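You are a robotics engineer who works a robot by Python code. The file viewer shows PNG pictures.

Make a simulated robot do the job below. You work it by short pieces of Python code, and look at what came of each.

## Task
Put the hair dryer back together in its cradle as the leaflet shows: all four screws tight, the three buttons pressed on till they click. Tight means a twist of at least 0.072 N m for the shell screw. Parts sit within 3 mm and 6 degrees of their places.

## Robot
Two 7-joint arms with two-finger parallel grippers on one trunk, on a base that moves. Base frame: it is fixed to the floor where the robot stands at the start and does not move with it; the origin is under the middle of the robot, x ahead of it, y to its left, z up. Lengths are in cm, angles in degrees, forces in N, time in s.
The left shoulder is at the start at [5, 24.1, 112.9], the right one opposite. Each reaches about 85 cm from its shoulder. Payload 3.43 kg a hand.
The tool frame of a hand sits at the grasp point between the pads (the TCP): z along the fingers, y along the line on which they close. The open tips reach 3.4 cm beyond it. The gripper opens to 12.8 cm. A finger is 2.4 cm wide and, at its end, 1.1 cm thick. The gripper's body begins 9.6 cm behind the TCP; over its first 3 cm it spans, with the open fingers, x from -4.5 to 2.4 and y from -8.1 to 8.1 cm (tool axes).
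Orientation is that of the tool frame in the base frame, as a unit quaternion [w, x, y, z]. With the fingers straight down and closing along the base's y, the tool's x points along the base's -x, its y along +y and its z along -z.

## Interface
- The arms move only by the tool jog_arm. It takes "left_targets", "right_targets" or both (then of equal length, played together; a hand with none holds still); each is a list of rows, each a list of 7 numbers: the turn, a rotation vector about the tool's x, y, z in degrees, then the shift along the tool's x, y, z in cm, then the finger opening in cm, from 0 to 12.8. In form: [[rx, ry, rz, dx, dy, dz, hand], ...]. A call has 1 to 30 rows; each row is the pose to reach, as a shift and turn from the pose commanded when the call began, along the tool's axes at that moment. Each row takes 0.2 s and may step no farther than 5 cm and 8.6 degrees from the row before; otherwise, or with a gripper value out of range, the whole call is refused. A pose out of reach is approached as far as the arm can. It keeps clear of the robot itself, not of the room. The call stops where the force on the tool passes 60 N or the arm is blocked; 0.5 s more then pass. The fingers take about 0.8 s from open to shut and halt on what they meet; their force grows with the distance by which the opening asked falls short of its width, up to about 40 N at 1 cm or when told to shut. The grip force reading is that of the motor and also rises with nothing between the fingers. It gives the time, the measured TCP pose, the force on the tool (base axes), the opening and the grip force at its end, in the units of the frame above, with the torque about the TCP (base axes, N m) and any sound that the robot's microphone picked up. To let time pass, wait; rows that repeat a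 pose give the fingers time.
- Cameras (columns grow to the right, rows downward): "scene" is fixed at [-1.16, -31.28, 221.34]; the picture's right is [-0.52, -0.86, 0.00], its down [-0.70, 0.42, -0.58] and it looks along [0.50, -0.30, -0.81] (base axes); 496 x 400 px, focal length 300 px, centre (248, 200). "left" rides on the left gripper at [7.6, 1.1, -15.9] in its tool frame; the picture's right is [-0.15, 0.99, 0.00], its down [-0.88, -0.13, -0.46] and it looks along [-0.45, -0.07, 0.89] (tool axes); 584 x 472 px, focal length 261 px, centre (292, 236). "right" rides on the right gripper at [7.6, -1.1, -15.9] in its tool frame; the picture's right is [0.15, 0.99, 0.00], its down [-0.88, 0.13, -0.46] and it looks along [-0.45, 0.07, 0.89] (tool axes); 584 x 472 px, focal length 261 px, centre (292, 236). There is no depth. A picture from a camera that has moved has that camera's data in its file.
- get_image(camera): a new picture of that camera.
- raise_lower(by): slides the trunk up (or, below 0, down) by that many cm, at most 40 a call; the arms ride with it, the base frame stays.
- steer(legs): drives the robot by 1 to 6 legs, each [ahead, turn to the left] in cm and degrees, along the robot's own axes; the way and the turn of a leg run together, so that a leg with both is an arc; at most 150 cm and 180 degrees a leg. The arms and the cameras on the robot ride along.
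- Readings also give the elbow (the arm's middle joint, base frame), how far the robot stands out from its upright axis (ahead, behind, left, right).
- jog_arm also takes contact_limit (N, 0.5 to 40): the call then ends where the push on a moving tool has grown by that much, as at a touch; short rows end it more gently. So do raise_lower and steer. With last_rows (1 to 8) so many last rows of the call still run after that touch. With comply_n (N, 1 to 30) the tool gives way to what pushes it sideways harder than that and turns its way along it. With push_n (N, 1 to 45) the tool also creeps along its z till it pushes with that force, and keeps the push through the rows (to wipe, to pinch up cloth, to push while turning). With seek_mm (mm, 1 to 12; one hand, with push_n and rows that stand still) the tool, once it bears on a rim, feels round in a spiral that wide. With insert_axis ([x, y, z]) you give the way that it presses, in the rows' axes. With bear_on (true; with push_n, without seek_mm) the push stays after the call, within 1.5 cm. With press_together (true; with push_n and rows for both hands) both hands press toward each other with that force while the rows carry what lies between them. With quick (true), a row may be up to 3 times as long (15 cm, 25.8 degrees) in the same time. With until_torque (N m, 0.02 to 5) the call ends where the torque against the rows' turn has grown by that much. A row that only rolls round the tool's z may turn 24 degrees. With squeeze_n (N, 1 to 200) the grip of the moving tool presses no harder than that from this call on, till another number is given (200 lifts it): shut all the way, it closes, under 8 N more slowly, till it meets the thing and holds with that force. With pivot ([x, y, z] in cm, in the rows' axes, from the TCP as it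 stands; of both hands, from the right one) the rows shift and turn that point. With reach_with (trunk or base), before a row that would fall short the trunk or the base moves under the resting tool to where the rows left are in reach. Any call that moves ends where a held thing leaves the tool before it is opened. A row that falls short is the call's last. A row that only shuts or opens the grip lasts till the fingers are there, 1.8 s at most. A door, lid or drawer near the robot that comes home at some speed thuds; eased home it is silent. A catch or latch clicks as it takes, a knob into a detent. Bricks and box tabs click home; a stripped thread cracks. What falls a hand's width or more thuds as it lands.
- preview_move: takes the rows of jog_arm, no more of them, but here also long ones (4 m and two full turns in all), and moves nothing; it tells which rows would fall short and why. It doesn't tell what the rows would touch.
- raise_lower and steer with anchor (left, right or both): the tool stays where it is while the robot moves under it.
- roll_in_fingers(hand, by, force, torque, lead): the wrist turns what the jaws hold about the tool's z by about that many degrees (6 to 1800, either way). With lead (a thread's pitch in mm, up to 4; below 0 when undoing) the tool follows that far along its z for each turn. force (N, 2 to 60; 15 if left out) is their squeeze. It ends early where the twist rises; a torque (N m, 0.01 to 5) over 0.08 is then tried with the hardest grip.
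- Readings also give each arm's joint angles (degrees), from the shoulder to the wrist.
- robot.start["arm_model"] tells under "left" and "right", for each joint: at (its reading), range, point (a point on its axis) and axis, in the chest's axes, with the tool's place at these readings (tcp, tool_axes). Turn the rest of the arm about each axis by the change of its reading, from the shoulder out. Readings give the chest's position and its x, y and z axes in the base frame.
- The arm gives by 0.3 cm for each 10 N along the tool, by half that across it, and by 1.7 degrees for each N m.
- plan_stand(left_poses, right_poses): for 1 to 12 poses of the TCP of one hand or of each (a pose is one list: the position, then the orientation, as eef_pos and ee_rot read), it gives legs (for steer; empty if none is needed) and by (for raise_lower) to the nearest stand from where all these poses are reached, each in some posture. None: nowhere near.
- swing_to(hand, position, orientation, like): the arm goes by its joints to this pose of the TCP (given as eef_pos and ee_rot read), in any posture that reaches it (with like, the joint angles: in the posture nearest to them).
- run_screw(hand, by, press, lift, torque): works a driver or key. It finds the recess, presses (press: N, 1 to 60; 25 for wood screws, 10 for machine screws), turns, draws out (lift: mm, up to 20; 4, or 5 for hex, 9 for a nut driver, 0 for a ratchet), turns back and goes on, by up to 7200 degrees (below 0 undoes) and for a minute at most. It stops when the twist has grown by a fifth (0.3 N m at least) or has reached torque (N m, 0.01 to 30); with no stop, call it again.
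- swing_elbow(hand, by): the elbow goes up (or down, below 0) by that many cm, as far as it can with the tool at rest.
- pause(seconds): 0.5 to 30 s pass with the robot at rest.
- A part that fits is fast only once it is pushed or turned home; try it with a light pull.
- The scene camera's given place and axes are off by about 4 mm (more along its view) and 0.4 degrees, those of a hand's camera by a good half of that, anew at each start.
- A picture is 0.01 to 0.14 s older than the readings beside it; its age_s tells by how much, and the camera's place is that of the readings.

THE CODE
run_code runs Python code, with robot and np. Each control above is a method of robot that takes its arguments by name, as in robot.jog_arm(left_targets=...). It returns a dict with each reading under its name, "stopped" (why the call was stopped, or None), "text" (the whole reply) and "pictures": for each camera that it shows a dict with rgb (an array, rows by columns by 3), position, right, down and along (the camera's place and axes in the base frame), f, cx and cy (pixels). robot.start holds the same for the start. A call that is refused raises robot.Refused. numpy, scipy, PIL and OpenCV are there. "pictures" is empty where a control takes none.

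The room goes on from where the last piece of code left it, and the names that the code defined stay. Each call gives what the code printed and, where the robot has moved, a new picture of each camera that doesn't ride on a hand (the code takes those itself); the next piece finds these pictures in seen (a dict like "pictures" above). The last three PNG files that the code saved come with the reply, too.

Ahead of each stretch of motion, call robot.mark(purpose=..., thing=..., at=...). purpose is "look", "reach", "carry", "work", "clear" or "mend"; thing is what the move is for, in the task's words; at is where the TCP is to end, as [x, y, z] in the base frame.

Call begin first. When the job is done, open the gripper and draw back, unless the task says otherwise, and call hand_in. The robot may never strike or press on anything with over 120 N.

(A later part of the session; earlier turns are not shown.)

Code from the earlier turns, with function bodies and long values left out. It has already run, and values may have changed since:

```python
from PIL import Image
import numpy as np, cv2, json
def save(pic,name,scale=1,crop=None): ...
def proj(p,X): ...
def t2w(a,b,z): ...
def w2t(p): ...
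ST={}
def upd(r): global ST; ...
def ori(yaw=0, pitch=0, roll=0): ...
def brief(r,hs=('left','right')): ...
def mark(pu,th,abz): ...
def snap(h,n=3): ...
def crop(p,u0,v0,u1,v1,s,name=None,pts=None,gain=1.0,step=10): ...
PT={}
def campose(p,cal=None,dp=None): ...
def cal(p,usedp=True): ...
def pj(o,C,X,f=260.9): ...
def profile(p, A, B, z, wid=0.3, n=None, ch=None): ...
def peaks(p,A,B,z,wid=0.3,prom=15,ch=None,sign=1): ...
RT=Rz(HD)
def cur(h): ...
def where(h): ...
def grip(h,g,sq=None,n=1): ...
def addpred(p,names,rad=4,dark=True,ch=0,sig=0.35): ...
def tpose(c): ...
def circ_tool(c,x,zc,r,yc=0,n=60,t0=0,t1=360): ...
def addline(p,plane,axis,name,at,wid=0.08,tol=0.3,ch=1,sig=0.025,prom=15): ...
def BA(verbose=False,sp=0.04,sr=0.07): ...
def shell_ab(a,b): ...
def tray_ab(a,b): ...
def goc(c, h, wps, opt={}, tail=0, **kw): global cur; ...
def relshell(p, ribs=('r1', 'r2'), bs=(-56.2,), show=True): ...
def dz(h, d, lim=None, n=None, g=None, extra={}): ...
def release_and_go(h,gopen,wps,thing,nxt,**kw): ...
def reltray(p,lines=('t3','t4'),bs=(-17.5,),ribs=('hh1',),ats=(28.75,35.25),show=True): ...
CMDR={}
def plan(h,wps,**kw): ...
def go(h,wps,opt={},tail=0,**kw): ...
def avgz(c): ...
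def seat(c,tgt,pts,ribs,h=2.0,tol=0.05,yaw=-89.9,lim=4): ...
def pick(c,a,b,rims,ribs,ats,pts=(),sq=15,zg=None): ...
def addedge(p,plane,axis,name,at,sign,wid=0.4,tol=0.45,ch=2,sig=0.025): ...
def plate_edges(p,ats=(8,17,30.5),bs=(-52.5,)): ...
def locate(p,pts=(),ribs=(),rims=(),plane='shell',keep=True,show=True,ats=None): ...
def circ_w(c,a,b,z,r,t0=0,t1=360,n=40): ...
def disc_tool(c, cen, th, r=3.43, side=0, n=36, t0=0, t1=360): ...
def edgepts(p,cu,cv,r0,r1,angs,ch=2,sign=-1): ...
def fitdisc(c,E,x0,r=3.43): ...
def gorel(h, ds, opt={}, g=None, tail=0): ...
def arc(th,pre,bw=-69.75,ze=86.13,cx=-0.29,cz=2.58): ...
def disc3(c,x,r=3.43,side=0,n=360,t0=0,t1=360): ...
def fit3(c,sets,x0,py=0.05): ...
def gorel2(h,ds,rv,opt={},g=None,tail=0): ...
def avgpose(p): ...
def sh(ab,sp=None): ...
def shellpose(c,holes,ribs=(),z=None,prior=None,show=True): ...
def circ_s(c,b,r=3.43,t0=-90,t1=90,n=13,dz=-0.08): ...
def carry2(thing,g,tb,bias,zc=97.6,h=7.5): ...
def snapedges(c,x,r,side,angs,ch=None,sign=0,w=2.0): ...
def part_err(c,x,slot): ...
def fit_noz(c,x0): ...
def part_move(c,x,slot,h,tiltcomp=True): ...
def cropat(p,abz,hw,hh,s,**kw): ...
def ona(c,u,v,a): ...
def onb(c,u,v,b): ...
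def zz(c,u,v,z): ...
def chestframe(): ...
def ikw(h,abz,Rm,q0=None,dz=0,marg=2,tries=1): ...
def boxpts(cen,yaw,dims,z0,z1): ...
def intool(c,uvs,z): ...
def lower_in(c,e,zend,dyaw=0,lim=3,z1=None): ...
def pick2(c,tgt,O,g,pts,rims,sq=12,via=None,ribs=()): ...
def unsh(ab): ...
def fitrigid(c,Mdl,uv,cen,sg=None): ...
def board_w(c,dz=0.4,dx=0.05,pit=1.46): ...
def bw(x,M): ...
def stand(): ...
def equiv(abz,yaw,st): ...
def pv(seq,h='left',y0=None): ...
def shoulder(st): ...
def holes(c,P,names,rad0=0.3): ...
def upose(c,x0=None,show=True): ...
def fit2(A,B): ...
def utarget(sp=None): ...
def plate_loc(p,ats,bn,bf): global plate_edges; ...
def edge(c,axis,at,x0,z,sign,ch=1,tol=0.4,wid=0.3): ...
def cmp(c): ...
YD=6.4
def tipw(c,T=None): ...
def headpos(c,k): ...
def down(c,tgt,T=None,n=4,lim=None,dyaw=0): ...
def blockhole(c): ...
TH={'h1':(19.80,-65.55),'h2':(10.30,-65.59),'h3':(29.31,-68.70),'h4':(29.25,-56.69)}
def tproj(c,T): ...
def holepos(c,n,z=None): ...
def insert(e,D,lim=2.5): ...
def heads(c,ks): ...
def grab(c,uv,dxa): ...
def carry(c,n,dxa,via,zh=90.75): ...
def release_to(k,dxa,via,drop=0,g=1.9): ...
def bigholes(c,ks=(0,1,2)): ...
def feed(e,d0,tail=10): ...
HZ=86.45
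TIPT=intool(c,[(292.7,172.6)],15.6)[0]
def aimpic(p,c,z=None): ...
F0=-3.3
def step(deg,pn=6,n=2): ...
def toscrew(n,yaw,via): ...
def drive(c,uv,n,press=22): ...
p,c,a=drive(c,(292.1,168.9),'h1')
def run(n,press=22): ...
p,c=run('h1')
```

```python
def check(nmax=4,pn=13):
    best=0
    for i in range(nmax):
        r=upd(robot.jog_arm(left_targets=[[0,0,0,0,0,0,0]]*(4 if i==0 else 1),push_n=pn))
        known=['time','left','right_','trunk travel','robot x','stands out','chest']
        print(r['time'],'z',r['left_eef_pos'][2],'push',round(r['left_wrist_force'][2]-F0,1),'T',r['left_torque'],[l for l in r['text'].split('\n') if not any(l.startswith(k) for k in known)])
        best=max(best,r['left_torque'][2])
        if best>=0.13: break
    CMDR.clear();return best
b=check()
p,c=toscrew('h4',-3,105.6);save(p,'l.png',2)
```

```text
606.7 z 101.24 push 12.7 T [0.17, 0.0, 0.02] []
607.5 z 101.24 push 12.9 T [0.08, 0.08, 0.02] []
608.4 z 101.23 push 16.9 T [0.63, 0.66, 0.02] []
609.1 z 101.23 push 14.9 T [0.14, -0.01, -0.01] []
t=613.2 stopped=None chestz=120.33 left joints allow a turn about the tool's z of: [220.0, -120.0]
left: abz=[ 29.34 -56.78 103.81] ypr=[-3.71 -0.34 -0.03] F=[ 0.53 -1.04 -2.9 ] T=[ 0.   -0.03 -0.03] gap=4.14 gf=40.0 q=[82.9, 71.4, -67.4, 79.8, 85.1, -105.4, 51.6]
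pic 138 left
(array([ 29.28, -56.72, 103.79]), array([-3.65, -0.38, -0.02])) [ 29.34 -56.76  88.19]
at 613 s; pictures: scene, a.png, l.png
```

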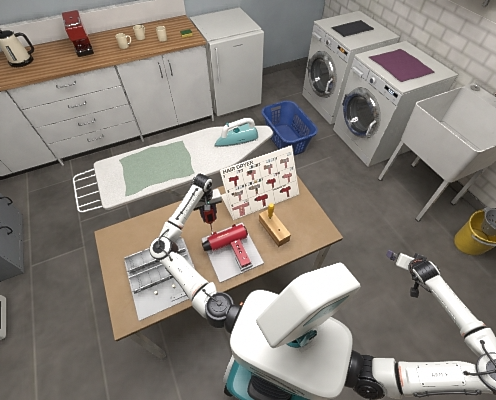

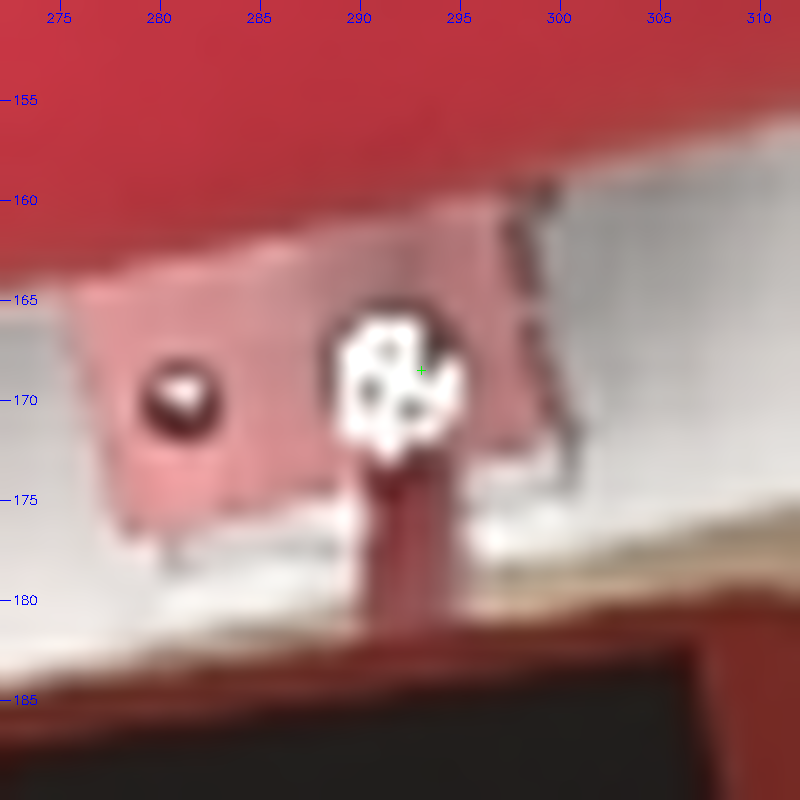

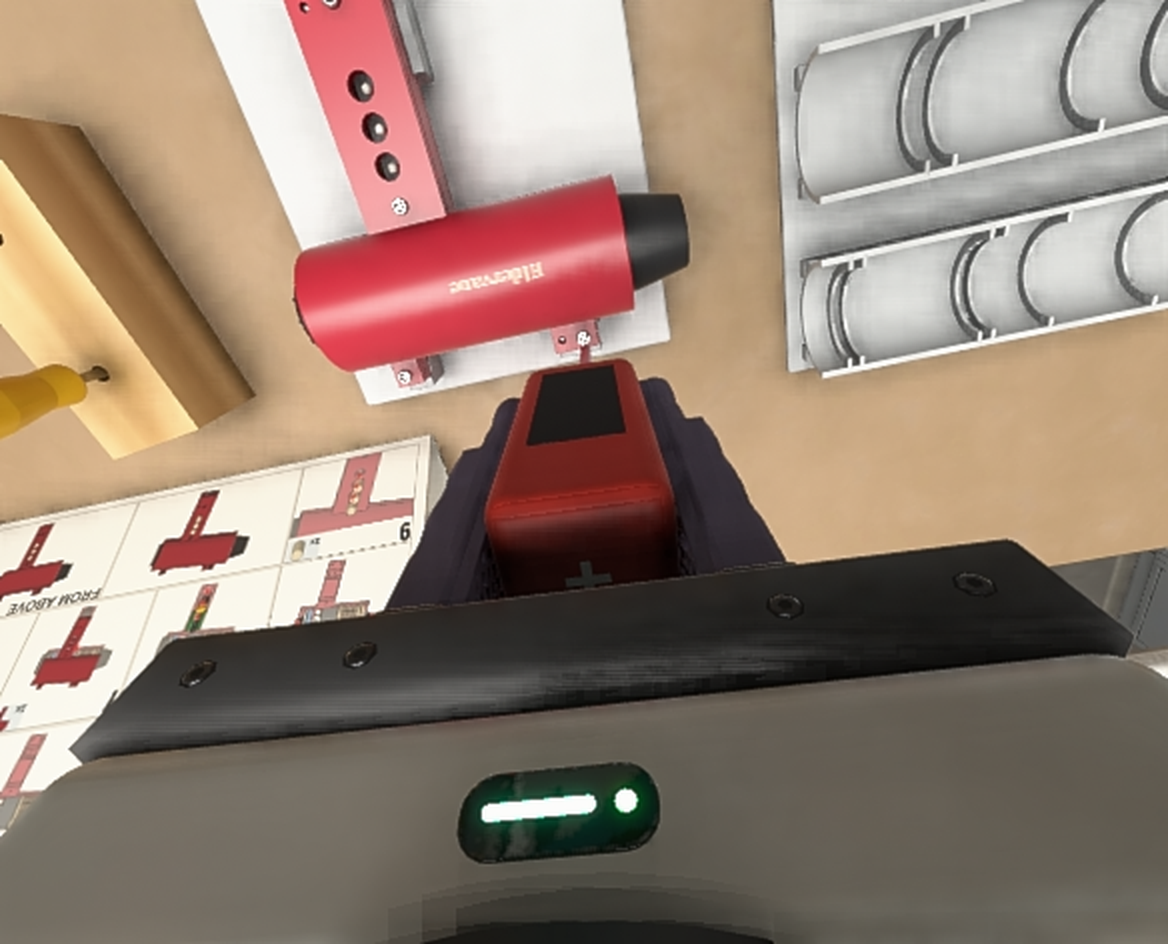

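```python
TIPT=intool(c,[(292.7,173.1)],15.36)[0];print(TIPT)
p,c,a=drive(c,(291.7,169.2),'h4');Image.fromarray(a).save('a.png');print(tipw(c))
```

```text
[-0.16 -0.03 15.36]
[ 29.29 -56.88  86.45]
move [-0.05 -0.12 -1.43]
t=614.2 stopped=None chestz=120.33 left joints allow a turn about the tool's z of: [220.0, -120.0]
left: abz=[ 29.25 -56.9  102.36] ypr=[-3.71 -0.34 -0.03] F=[-0.72  0.92 -3.  ] T=[ 0.02 -0.01  0.03] gap=4.14 gf=39.7 q=[81.1, 71.6, -67.8, 80.2, 85.1, -103.3, 51.8]
pic 139 left
[ 29.3  -56.88  87.02]
at 614 s; pictures: scene, a.png
```

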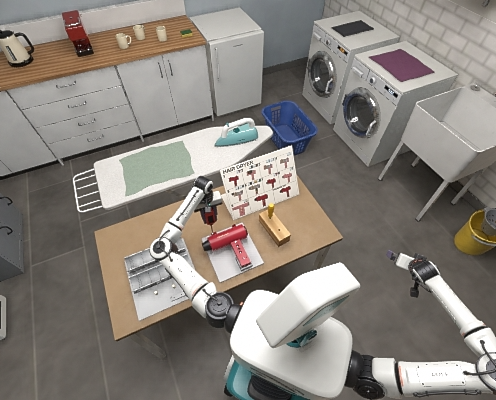

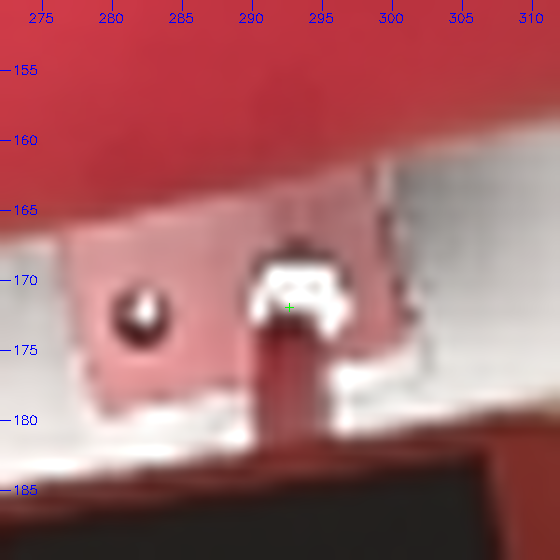

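```python
p,c=run('h4',15)
```

```text
t=636.8 stopped=the bit climbs out: the screw is home, or wants a harder push chestz=120.33 turned: 0.0|stopped: the bit climbs out: the screw is home, or wants a harder push
left: abz=[ 29.64 -56.84 101.13] ypr=[-3.14 -1.29  0.23] F=[ 0.01  0.71 -5.2 ] T=[-0.05  0.05  0.07] gap=4.14 gf=40.4 q=[79.0, 71.0, -67.1, 78.7, 84.8, -102.4, 51.3]
pic 140 left
(array([ 29.55, -56.84, 101.11]), array([-3.11, -1.22,  0.22])) [ 29.39 -56.8   85.75]
at 637 s; pictures: scene, a.png
```

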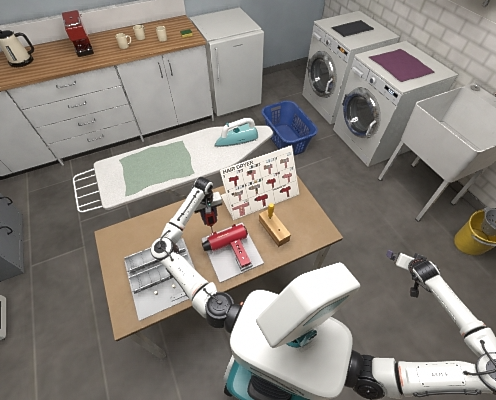

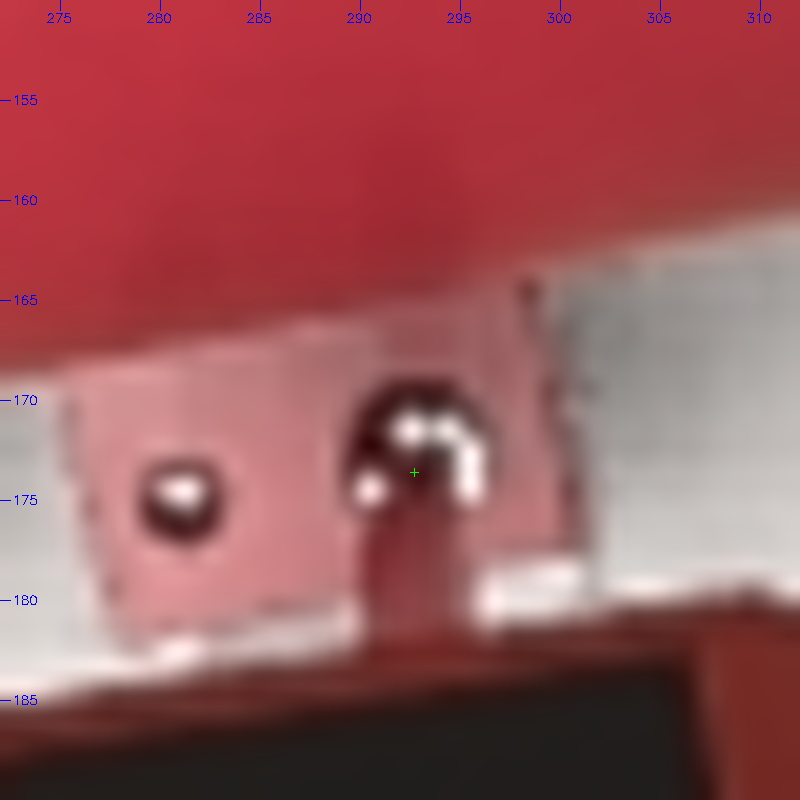

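```python
def twist(nmax=6,deg=1.0,pn=4):
    good=0
    for i in range(nmax):
        r=step(deg,pn)
        known=['time','left','right_','trunk travel','robot x','stands out','chest']
        ex=[l for l in r['text'].split('\n') if not any(l.startswith(k) for k in known)]
        if ex: print(ex)
        if r['left_torque'][2]>=0.13: good+=1;break
        if r['left_wrist_force'][2]-F0>8.5: break
    CMDR.clear();return good
print(twist(3))
```

```text
(637.6, np.float64(-3.7), 101.06, 6.9, 0.07, -0.04, 0.07)
(638.9, np.float64(-4.9), 101.0, 5.0, -0.04, 0.05, -0.01)
(639.5, np.float64(-5.7), 101.01, 3.8, 0.01, -0.01, -0.02)
0
at 640 s; pictures: scene
```

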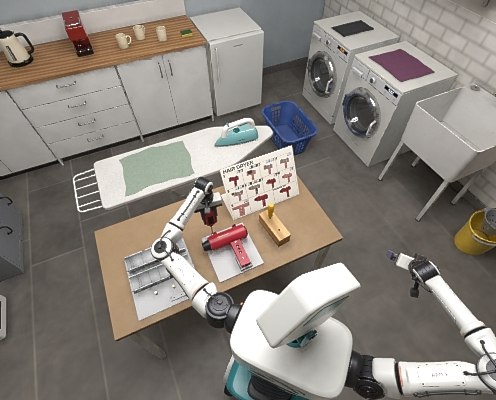

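```python
def twist2(deg=1.5,n=30,T=0.12):
    r=upd(robot.jog_arm(left_targets=[[0,0,deg*(i+1),0,0,0,0] for i in range(n)],push_n=4,until_torque=T));CMDR.clear();brief(r,('left',));return r
r=twist2()
```

```text
t=641.5 stopped=stopped in row 6 (left hand): the torque grew by the amount asked; the commanded pose is now the measured one chestz=120.4 left joints allow a turn about the tool's z of: [210.0, -130.0]|stopped in row 6 (left hand): the torque grew by the amount asked; the commanded pose is now the measured one
left: abz=[ 29.48 -57.   101.01] ypr=[-13.79  -1.19   0.13] F=[-1.15  0.36 -2.  ] T=[-0.06 -0.03  0.16] gap=4.14 gf=39.7 q=[78.6, 70.9, -66.7, 78.8, 84.5, -102.5, 40.9]
at 642 s; pictures: scene
```

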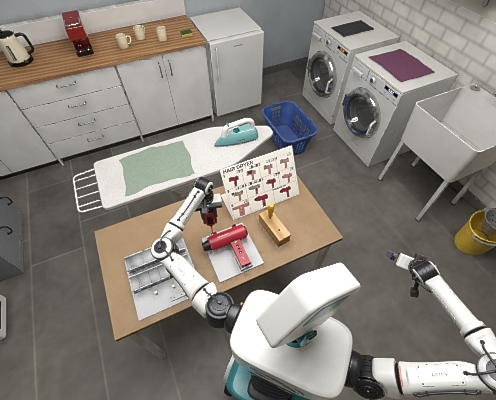

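```python
def free():
    r=upd(robot.jog_arm(left_targets=[[0,0,-2.5,0,0,-0.05,0],[0,0,-3,0,0,-0.7,0]]));CMDR.clear();brief(r,('left',))
free()
p,c=toscrew('h3',0,104.4);save(p,'l.png',2)
```

```text
t=642.3 stopped=None chestz=120.4 left joints allow a turn about the tool's z of: [210.0, -120.0]
left: abz=[ 29.61 -56.79 101.51] ypr=[-11.12  -1.51  -0.01] F=[-1.09 -0.94 -5.9 ] T=[-0.08  0.09  0.07] gap=4.14 gf=39.7 q=[79.1, 70.7, -66.3, 78.3, 84.6, -103.4, 43.2]
t=644.3 stopped=None chestz=120.4 left joints allow a turn about the tool's z of: [230.0, -110.0]
left: abz=[ 29.08 -68.68 104.56] ypr=[0.19 0.22 0.24] F=[ 0.   0.  -2.8] T=[-0.01 -0.03  0.  ] gap=4.14 gf=39.4 q=[85.1, 51.2, -65.4, 66.0, 78.0, -107.6, 60.3]
pic 141 left
(array([ 29.16, -68.65, 104.57]), array([0.23, 0.22, 0.19])) [ 29.37 -68.62  89.21]
at 644 s; pictures: scene, a.png, l.png
```

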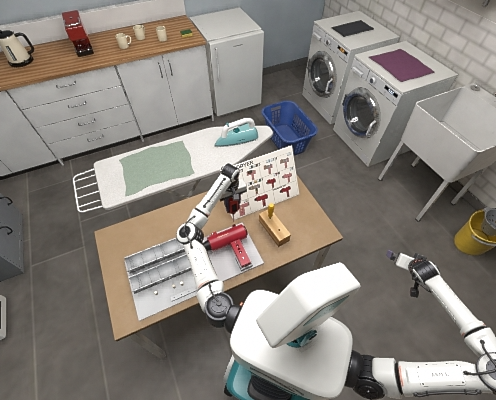

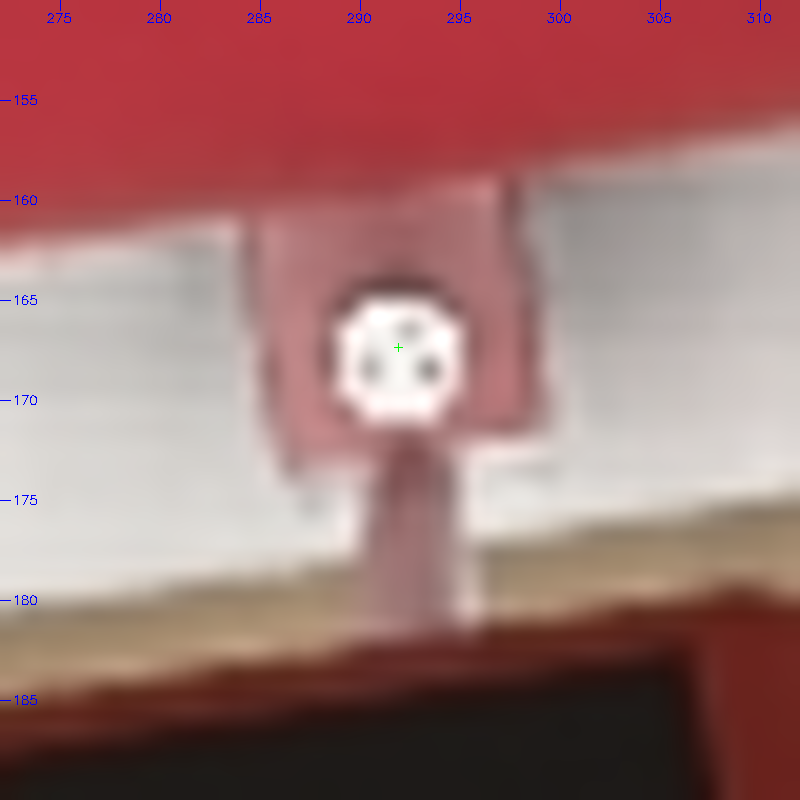

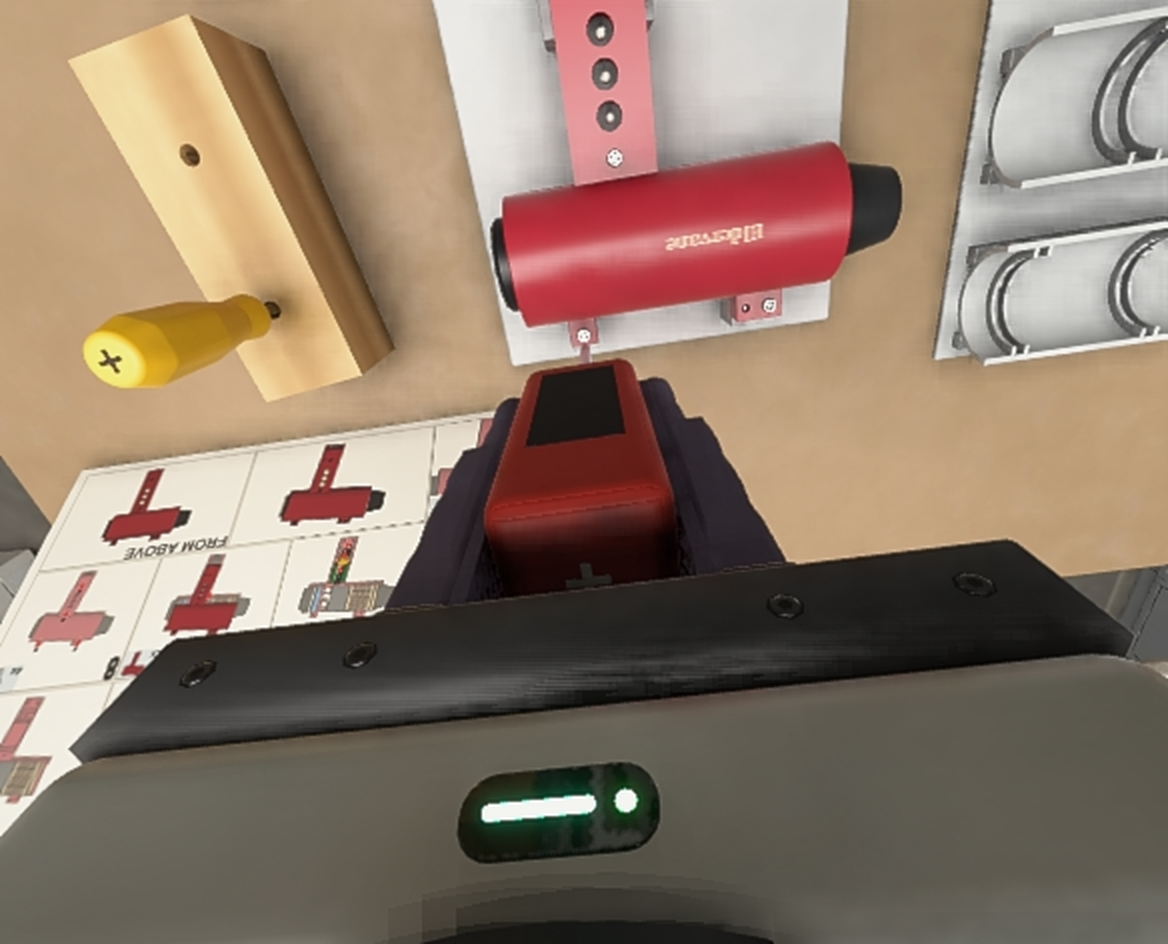

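```python
print(bigholes(c))
TIPT=intool(c,[(292.7,173.2)],15.3)[0];print(TIPT)
p,c,a=drive(c,(292.0,168.2),'h3');Image.fromarray(a).save('a.png');print(tipw(c))
```

```text
[array([ 17.84, -65.57,   0.71]), array([ 15.94, -65.57,   0.71]), array([ 14.04, -65.58,   0.71])]
[-0.16 -0.03 15.3 ]
[ 29.42 -68.71  86.45]
move [ 0.05 -0.08 -2.27]
t=645.3 stopped=None chestz=120.4 left joints allow a turn about the tool's z of: [230.0, -110.0]
left: abz=[ 29.13 -68.62 102.23] ypr=[0.19 0.34 0.14] F=[ 0.7   0.89 -3.2 ] T=[ 0.01 -0.04  0.01] gap=4.14 gf=40.3 q=[82.1, 52.1, -65.3, 67.4, 77.8, -104.9, 60.7]
pic 142 left
[ 29.35 -68.61  86.93]
at 645 s; pictures: scene, a.png
```

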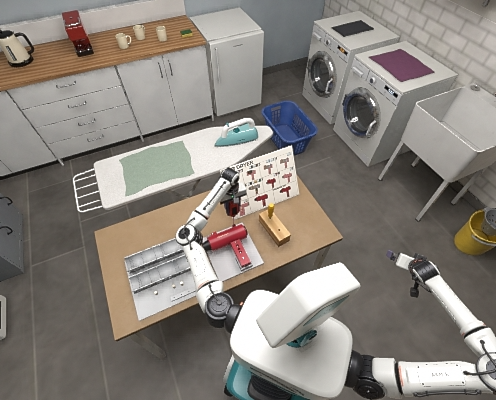

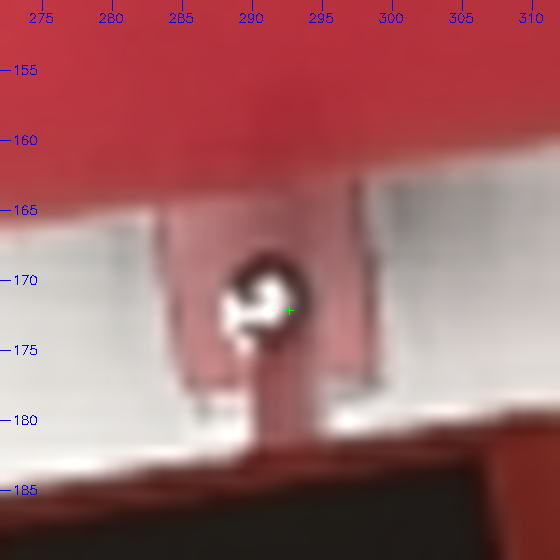

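```python
r=gorel2('left',[(0,-0.13,0.03)],(0,0,0))
p,c=run('h3',15)
```

```text
t=645.8 stopped=None chestz=120.4 left joints allow a turn about the tool's z of: [230.0, -110.0]
left: abz=[ 29.12 -68.78 102.21] ypr=[0.19 0.22 0.13] F=[ 0.17 -0.58 -3.7 ] T=[-0.02  0.01  0.02] gap=4.14 gf=39.7 q=[82.3, 51.5, -65.3, 66.7, 77.7, -105.0, 60.6]
t=668.4 stopped=the bit climbs out: the screw is home, or wants a harder push chestz=120.4 turned: 0.0|stopped: the bit climbs out: the screw is home, or wants a harder push
left: abz=[ 29.31 -68.81 101.08] ypr=[-0.04 -0.03  0.46] F=[ 0.52 -0.14 -3.7 ] T=[ 0.03  0.   -0.01] gap=4.14 gf=39.8 q=[80.7, 51.2, -64.6, 66.2, 76.8, -104.5, 60.1]
pic 143 left
(array([ 29.29, -68.76, 101.12]), array([0.09, 0.01, 0.48])) [ 29.45 -68.66  85.82]
at 668 s; pictures: scene, a.png
```

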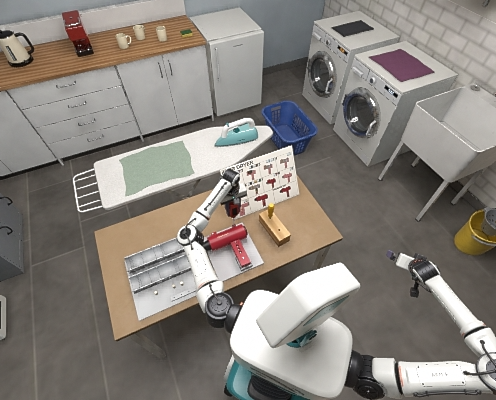

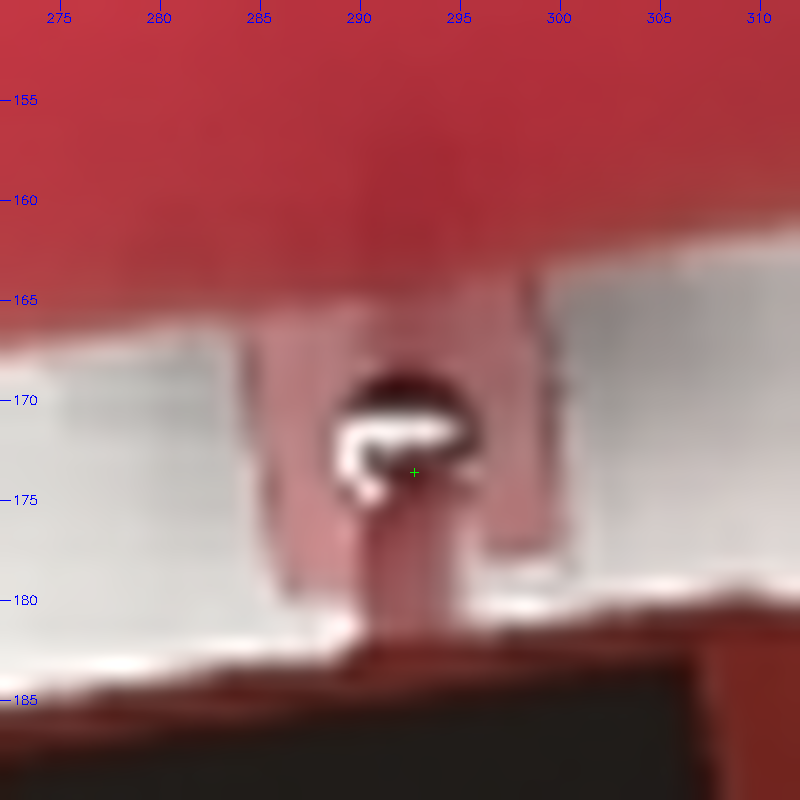

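```python
r=twist2(2.5,30,0.12)
```

```text
t=670.3 stopped=stopped in row 7 (left hand): the torque grew by the amount asked; the commanded pose is now the measured one chestz=120.4 left joints allow a turn about the tool's z of: [220.0, -130.0]|stopped in row 7 (left hand): the torque grew by the amount asked; the commanded pose is now the measured one
left: abz=[ 29.25 -68.81 100.96] ypr=[-13.44  -0.33   0.52] F=[ 0.36  0.35 -2.4 ] T=[-0.05  0.    0.12] gap=4.14 gf=40.7 q=[80.7, 51.0, -64.7, 65.7, 76.8, -104.4, 46.2]
at 670 s; pictures: scene
```

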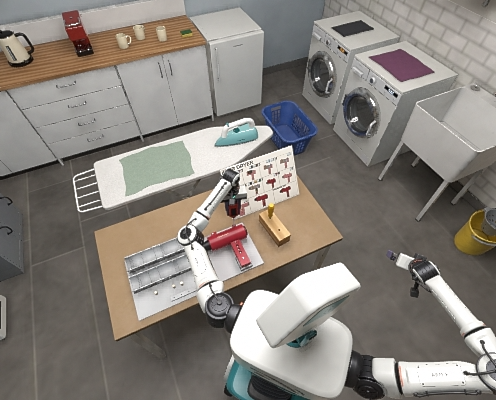

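```python
def free():
    for d in (3.5,1.5,1.5):
        r=upd(robot.jog_arm(left_targets=[[0,0,-d,0,0,0,0]]));print(r['left_torque'],r['left_wrist_force'])
        if r['left_torque'][2]<0.04: break
    r=upd(robot.jog_arm(left_targets=[[0,0,0,0,0,-0.15,0],[0,0,0,0,0,-0.35,0],[0,0,0,0,0,-0.6,0]],contact_limit=3));CMDR.clear();brief(r,('left',));return r
r=free()
```

```text
[-0.06, 0.0, 0.07] [-0.5, -0.1, -2.7]
[0.0, 0.03, 0.04] [-0.7, -0.8, -3.0]
[-0.01, 0.03, 0.01] [-0.3, -1.4, -2.9]
t=672.6 stopped=None chestz=120.4 left joints allow a turn about the tool's z of: [220.0, -120.0]
left: abz=[ 29.31 -69.02 101.66] ypr=[-6.94 -0.17  0.44] F=[-0.71  0.01 -2.9 ] T=[-0.06  0.    0.02] gap=4.14 gf=39.6 q=[81.1, 50.7, -63.9, 65.5, 76.3, -105.4, 52.6]
at 673 s; pictures: scene
```

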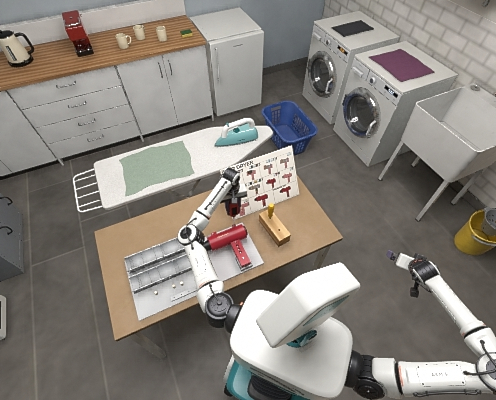

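```python
p,c=toscrew('h1',25,105.5)
crop(p,272,150,312,190,20,'a.png',step=5,pts=[proj(c,t2w(*TH['h1'],86.02))]) is None
```

```text
t=674.8 stopped=None chestz=120.4 left joints allow a turn about the tool's z of: [270.0, -70.0]
left: abz=[ 19.85 -65.6  104.5 ] ypr=[24.9  -0.08  0.24] F=[-0.42  0.15 -3.6 ] T=[-0.03 -0.03 -0.02] gap=4.14 gf=39.4 q=[83.7, 63.9, -68.0, 95.3, 88.8, -106.8, 103.6]
pic 144 left
(array([ 19.84, -65.66, 104.45]), array([24.9 , -0.07,  0.28])) [ 19.94 -65.56  89.15]
at 675 s; pictures: scene, a.png
```

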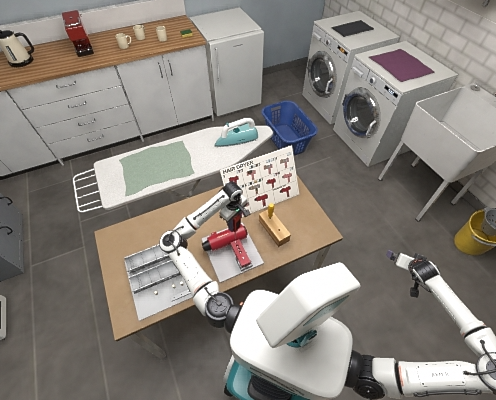

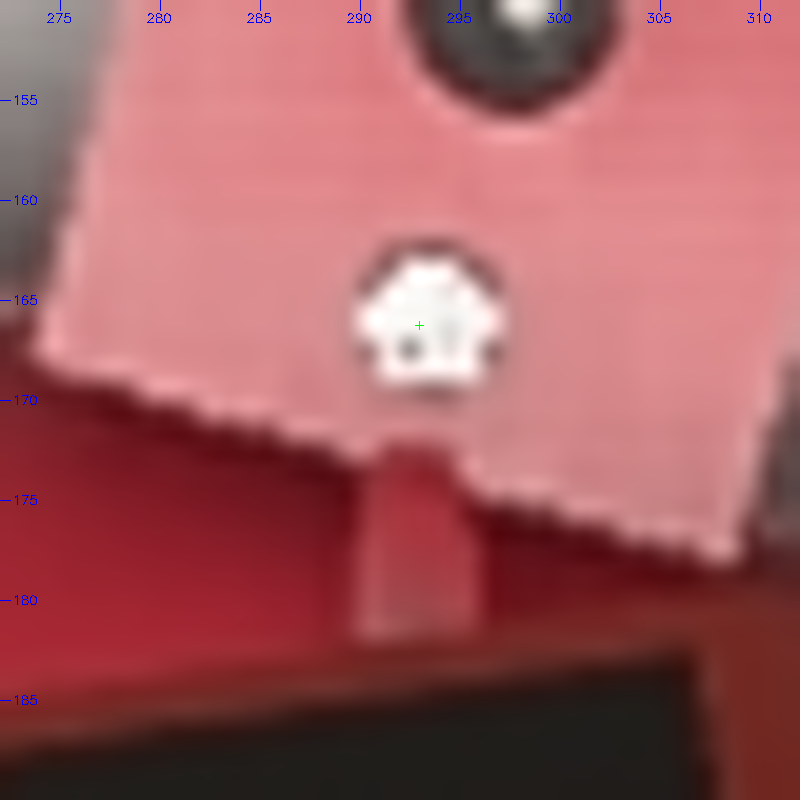

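```python
mark('work','screw',(*TH['h1'],101.0))
h=zz(c,293.5,166.0,86.02);print(h)
r=down(c,(h[0],h[1],86.02+0.15),n=4)
p=snap('left',6);c=avgpose(p);aimpic(p,c,86.02);print(tipw(c))
```

```text
[ 19.75 -65.49  86.02]
move [-0.2   0.07 -2.98]
t=675.9 stopped=None chestz=120.4 left joints allow a turn about the tool's z of: [270.0, -60.0]
left: abz=[ 19.53 -65.64 101.3 ] ypr=[24.9  -0.08  0.24] F=[ 1.31 -0.84 -2.7 ] T=[ 0.02  0.02 -0.04] gap=4.14 gf=40.1 q=[80.0, 65.0, -68.9, 97.2, 87.3, -102.7, 104.0]
pic 145 left
[ 19.66 -65.54  85.98]
at 676 s; pictures: scene, a.png
```

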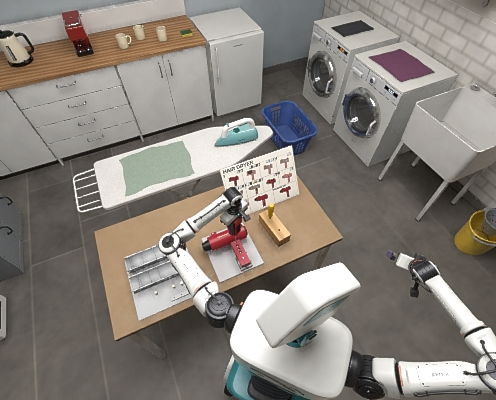

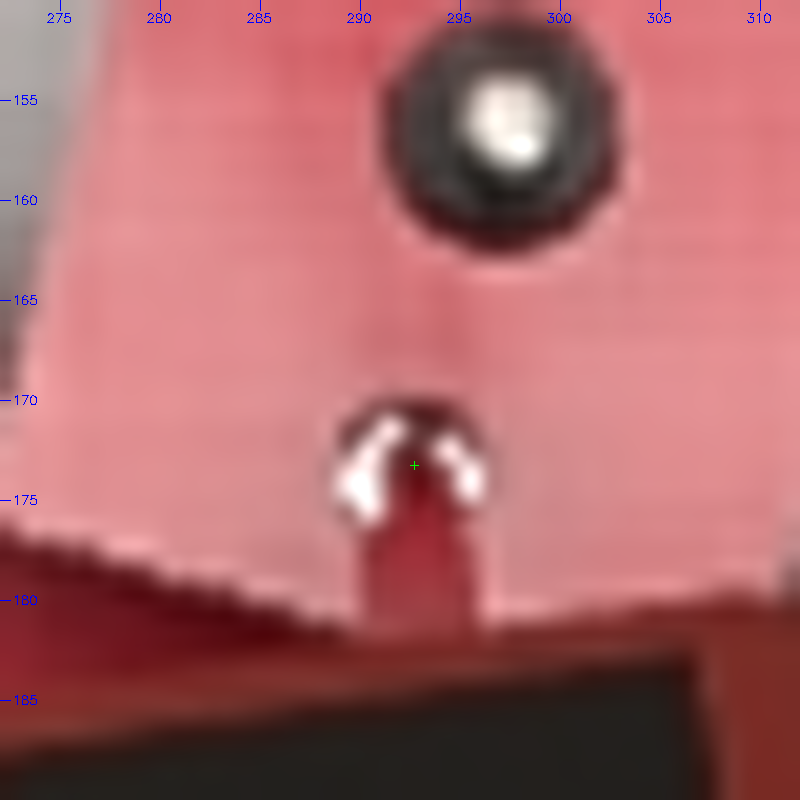

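```python
r=twist2(3.0,30,0.12)
```

```text
t=679.5 stopped=stopped in row 15 (left hand): the torque grew by the amount asked; the commanded pose is now the measured one chestz=120.4 left joints allow a turn about the tool's z of: [230.0, -110.0]|stopped in row 15 (left hand): the torque grew by the amount asked; the commanded pose is now the measured one
left: abz=[ 19.69 -65.66 101.01] ypr=[-17.17   0.1    0.61] F=[ 0.25  0.43 -2.8 ] T=[ 0.02 -0.02  0.11] gap=4.14 gf=39.8 q=[78.8, 64.8, -68.0, 97.5, 86.3, -102.8, 62.1]
at 680 s; pictures: scene
```

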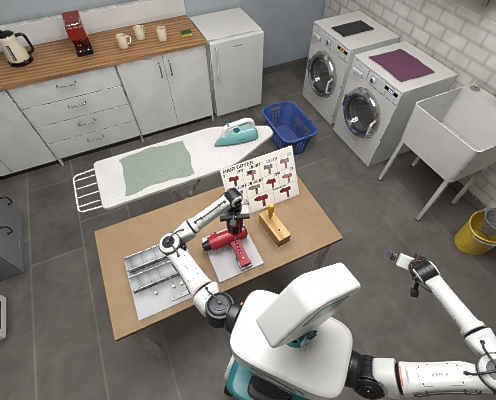

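```python
r=free()
p,c=toscrew('h2',30,104.3)
crop(p,272,150,312,190,20,'a.png',step=5,pts=[proj(c,t2w(*TH['h2'],86.02))]) is None
```

```text
[-0.03, 0.0, 0.06] [-0.4, 1.1, -3.1]
[-0.01, 0.01, 0.09] [-0.4, 0.7, -2.8]
[-0.02, 0.01, 0.03] [-0.7, 0.3, -2.5]
t=682.0 stopped=stopped in row 3 (left hand): the force on the tool changed by as much as was asked; the commanded pose now lies on the row's line, as far along as the tool got chestz=120.4 left joints allow a turn about the tool's z of: [240.0, -100.0]|stopped in row 3 (left hand): the force on the tool changed by as much as was asked; the commanded pose now lies on the row's line, as far along as the tool got
left: abz=[ 19.65 -65.55 101.08] ypr=[-10.76   0.16   0.49] F=[ 0.91  0.01 -2.6 ] T=[-0.05 -0.08  0.  ] gap=4.14 gf=40.0 q=[78.5, 64.9, -67.6, 97.5, 86.3, -102.9, 68.4]
t=684.1 stopped=None chestz=120.4 left joints allow a turn about the tool's z of: [300.0, -40.0]
left: abz=[ 10.18 -65.62 104.39] ypr=[30.03 -0.02 -0.11] F=[-0.12  0.19 -2.3 ] T=[0.02 0.01 0.03] gap=4.14 gf=39.4 q=[79.8, 65.7, -63.3, 116.0, 93.8, -107.3, 127.8]
pic 146 left
(array([ 10.19, -65.59, 104.38]), array([30.05, -0.01, -0.16])) [ 10.36 -65.58  89.08]
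at 684 s; pictures: scene, a.png
```

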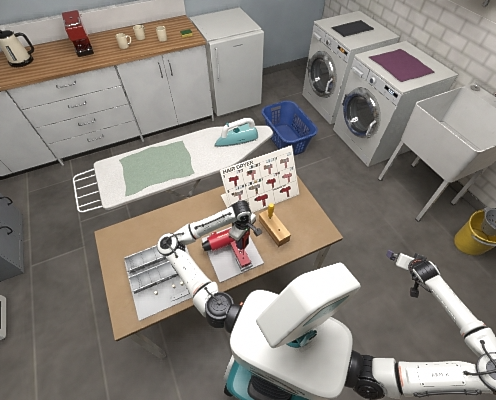

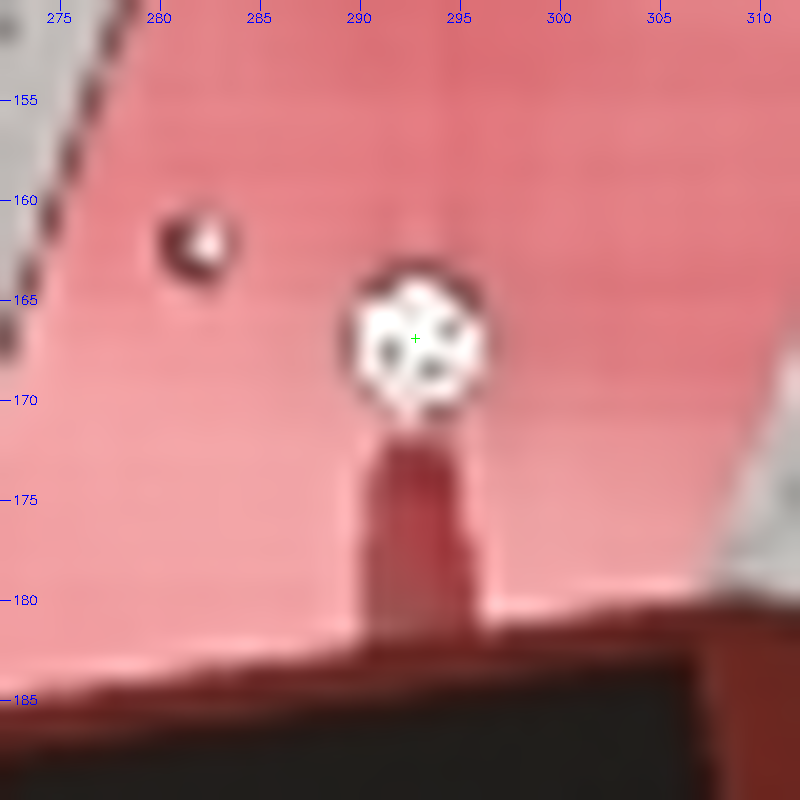

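```python
mark('work','screw',(*TH['h2'],101.0))
h=zz(c,292.9,167.2,86.02);print(h)
r=down(c,(h[0],h[1],86.02+0.2),n=4)
p=snap('left',6);c=avgpose(p);aimpic(p,c,86.02);print(tipw(c))
```

```text
[ 10.33 -65.56  86.02]
move [-0.03  0.01 -2.86]
t=685.4 stopped=None chestz=120.4 left joints allow a turn about the tool's z of: [300.0, -40.0]
left: abz=[ 10.2  -65.63 101.59] ypr=[29.91 -0.    0.  ] F=[-0.42  0.15 -2.2 ] T=[-0.02 -0.01 -0.01] gap=4.14 gf=39.9 q=[76.3, 66.6, -64.8, 117.0, 90.8, -103.6, 127.2]
pic 147 left
[ 10.33 -65.59  86.28]
at 685 s; pictures: scene, a.png
```

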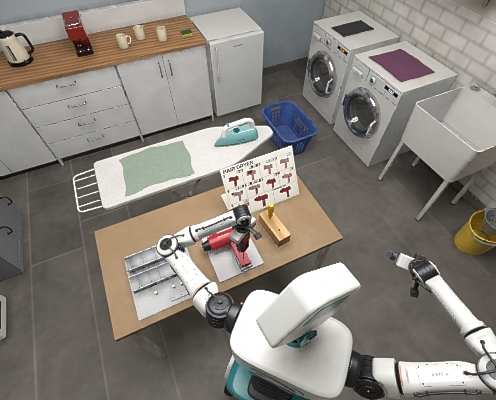

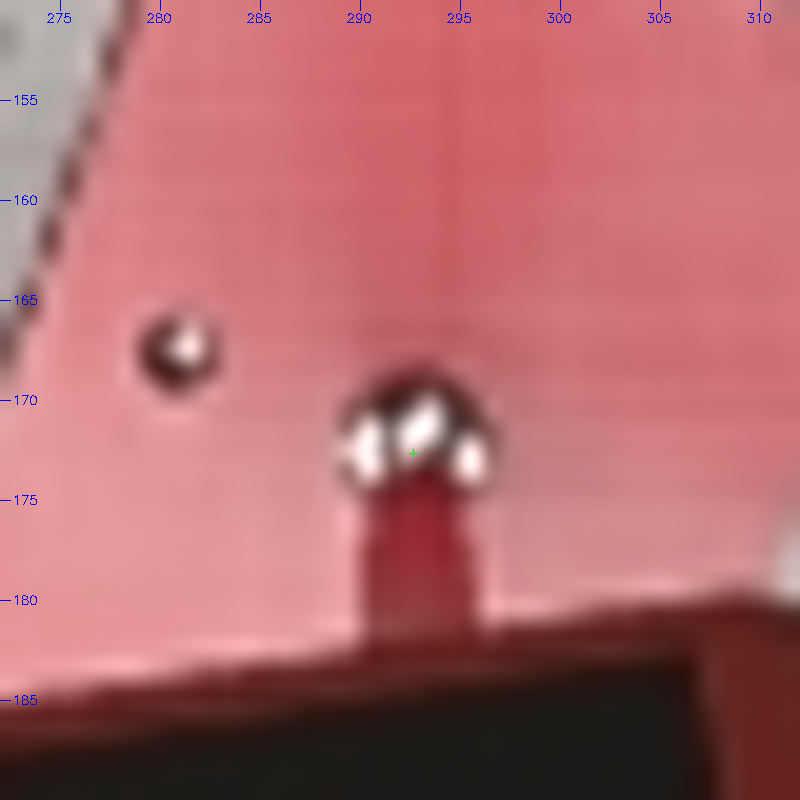

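```python
r=twist2(3.0,30,0.12)
```

```text
t=691.0 stopped=stopped in row 25 (left hand): the torque grew by the amount asked; the commanded pose is now the measured one chestz=120.4 left joints allow a turn about the tool's z of: [220.0, -110.0]|stopped in row 25 (left hand): the torque grew by the amount asked; the commanded pose is now the measured one
left: abz=[ 10.11 -65.56 101.  ] ypr=[-42.22   0.06   0.41] F=[-0.35 -0.45 -2.8 ] T=[0.01 0.02 0.14] gap=4.14 gf=39.7 q=[74.1, 66.2, -63.2, 117.3, 89.5, -104.0, 55.5]
at 691 s; pictures: scene
```

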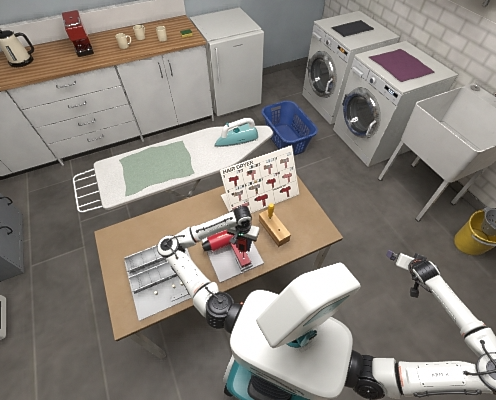

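```python
r=upd(robot.jog_arm(left_targets=[[0,0,-5,0,0,0,0],[0,0,-8.5,0,0,0,0]]));print(r['left_torque'],r['left_wrist_force'])
if r['left_torque'][2]>0.04: r=upd(robot.jog_arm(left_targets=[[0,0,-1.5,0,0,0,0]]));print(r['left_torque'])
r=upd(robot.jog_arm(left_targets=[[0,0,0,0,0,-0.15,0],[0,0,0,0,0,-0.35,0],[0,0,0,0,0,-0.6,0]],contact_limit=3));CMDR.clear();brief(r,('left',))
if not r['stopped']:
    mark('carry','screwdriver',(16.3,-88.45,95.9))
    t=w2t(cur('left')[0])
    r=go('left',[((t[0],t[1],104.5),None,None),((16.25,-88.44,104.6),ori(YD),None)],vmax=3.0,blend=1.0,tail=1)
    p=snap('left',5);c=avgpose(p);print(tipw(c),blockhole(c));crop(p,275,147,315,187,20,'a.png',step=5)
```

```text
[0.03, 0.0, -0.01] [-0.5, -0.5, -3.8]
t=692.6 stopped=None chestz=120.4 left joints allow a turn about the tool's z of: [230.0, -100.0]
left: abz=[ 10.23 -65.48 101.69] ypr=[-33.32   0.14   0.29] F=[ 0.38  0.15 -3.4 ] T=[-0.01  0.02 -0.02] gap=4.14 gf=40.4 q=[74.6, 66.0, -62.4, 116.8, 90.2, -105.0, 63.9]
t=695.2 stopped=None chestz=120.43 left joints allow a turn about the tool's z of: [250.0, -90.0]
left: abz=[ 16.11 -88.49 104.51] ypr=[ 5.81  0.46 -0.22] F=[ 0.21 -0.88 -3.1 ] T=[ 0.02  0.02 -0.02] gap=4.14 gf=40.2 q=[91.1, 22.3, -75.4, 55.8, 81.8, -102.8, 86.4]
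pic 148 left
[ 16.39 -88.46  89.21] (array([ 16.44, -88.52,  87.  ]), (292.25775962660447, 169.24725787631272))
at 695 s; pictures: scene, a.png
```

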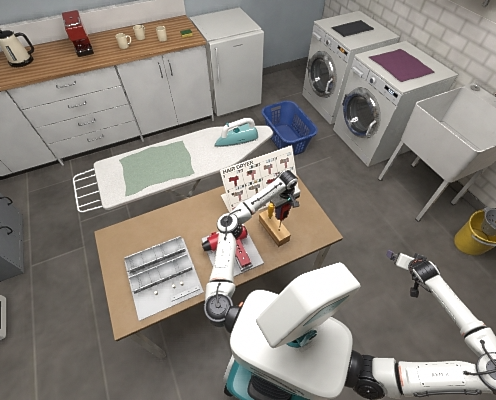

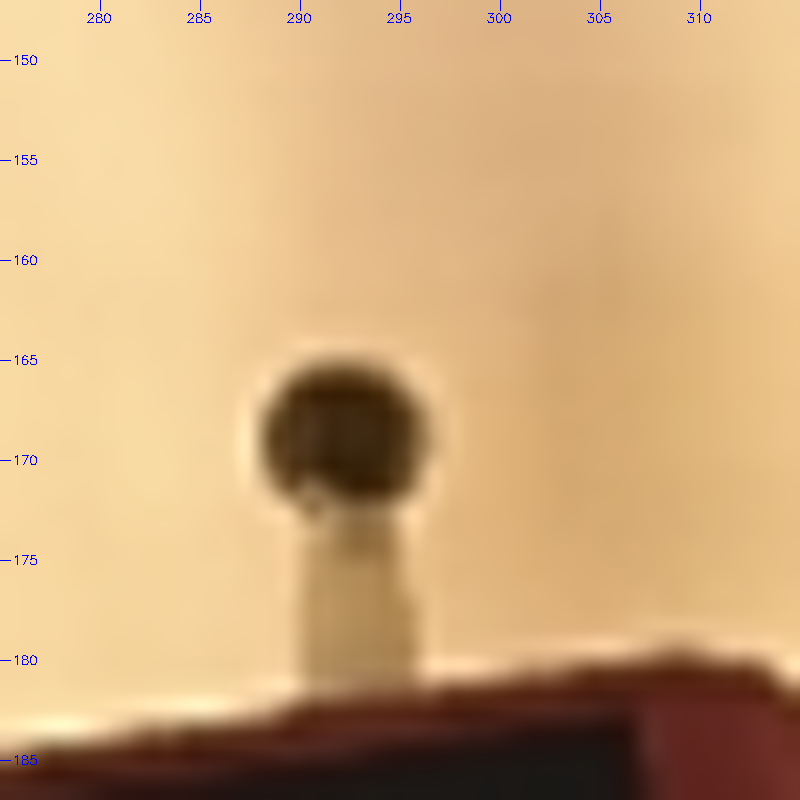

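```python
D=95.85-tpose(c)[0][2]
zs=[-.5,-1.3,-2.0,-2.7,-3.5,-4.5,-5.6,-6.7,-7.6,D+.5,D+.2,D];n=len(zs)
r=gorel2('left',[(0.04+0.12*(i+1)/n,-0.04,z) for i,z in enumerate(zs)],(0,0.5,0),opt=dict(contact_limit=5))
p=snap('left',3);c=avgpose(p);print(tpose(c))
```

```text
t=699.3 stopped=None chestz=120.61 left joints allow a turn about the tool's z of: [250.0, -90.0]
left: abz=[ 16.28 -88.61  95.86] ypr=[ 5.92 -0.46 -0.23] F=[-0.07  0.6  -2.8 ] T=[ 0.04 -0.02 -0.01] gap=4.14 gf=39.6 q=[82.8, 23.1, -77.3, 56.3, 79.4, -94.4, 85.9]
pic 149 left
(array([ 16.21, -88.53,  95.82]), array([ 5.99, -0.41, -0.18]))
at 699 s; pictures: scene
```

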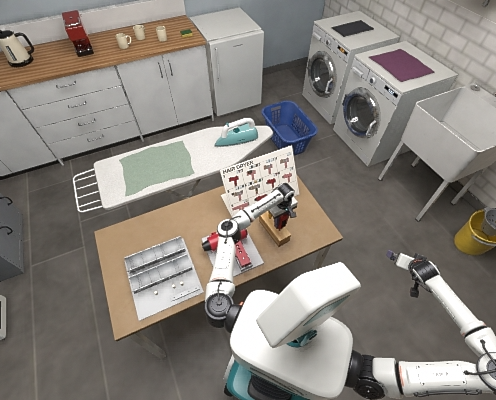

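```python
t=tpose(c)[0]
mark('clear','screwdriver',(16.3,-88.5,107))
r=grip('left',6.2)
BT={k:w2t(PT['B%d'%k]) for k in (1,2,3)}
mark('reach','button',(BT[3][0],BT[3][1],85.55))
tg=(BT[3][0]+0.05,BT[3][1]+0.03)
r=go('left',[((t[0],t[1],107.5),None,6.2),((14,-72,104),ori(3),4.5),((tg[0],-39,92),ori(0),2.4),((*tg,90),ori(0),2.4),((*tg,87.0),ori(0),2.4)],vmax=3.8,blend=1.6,tail=1)
p=snap('left',5);save(p,'l.png',2);c=avgpose(p);print(tpose(c))
crop(p,255,160,445,240,6,'a.png',pts=[proj(c,PT['B%d'%k]) for k in (1,2,3)]) is None
```

```text
t=700.1 stopped=None chestz=120.61 left joints allow a turn about the tool's z of: [250.0, -90.0]
left: abz=[ 16.25 -88.79  95.9 ] ypr=[ 5.92 -0.46 -0.23] F=[-1.29  0.65  0.4 ] T=[0.01 0.   0.01] gap=6.19 gf=0.1 q=[82.9, 22.9, -77.2, 55.9, 79.3, -94.4, 85.8]
t=705.0 stopped=None chestz=120.21 left joints allow a turn about the tool's z of: [220.0, -120.0]
left: abz=[ 12.25 -34.01  87.08] ypr=[-0.04  0.11  0.12] F=[-0.22  0.17  0.2 ] T=[ 0.01 -0.01 -0.01] gap=2.4 gf=0.1 q=[71.2, 122.0, -100.3, 121.0, 84.8, -62.3, 47.2]
pic 150 left
(array([ 12.32, -34.02,  87.09]), array([-0.02,  0.14,  0.08]))
at 705 s; pictures: scene, l.png, a.png
```

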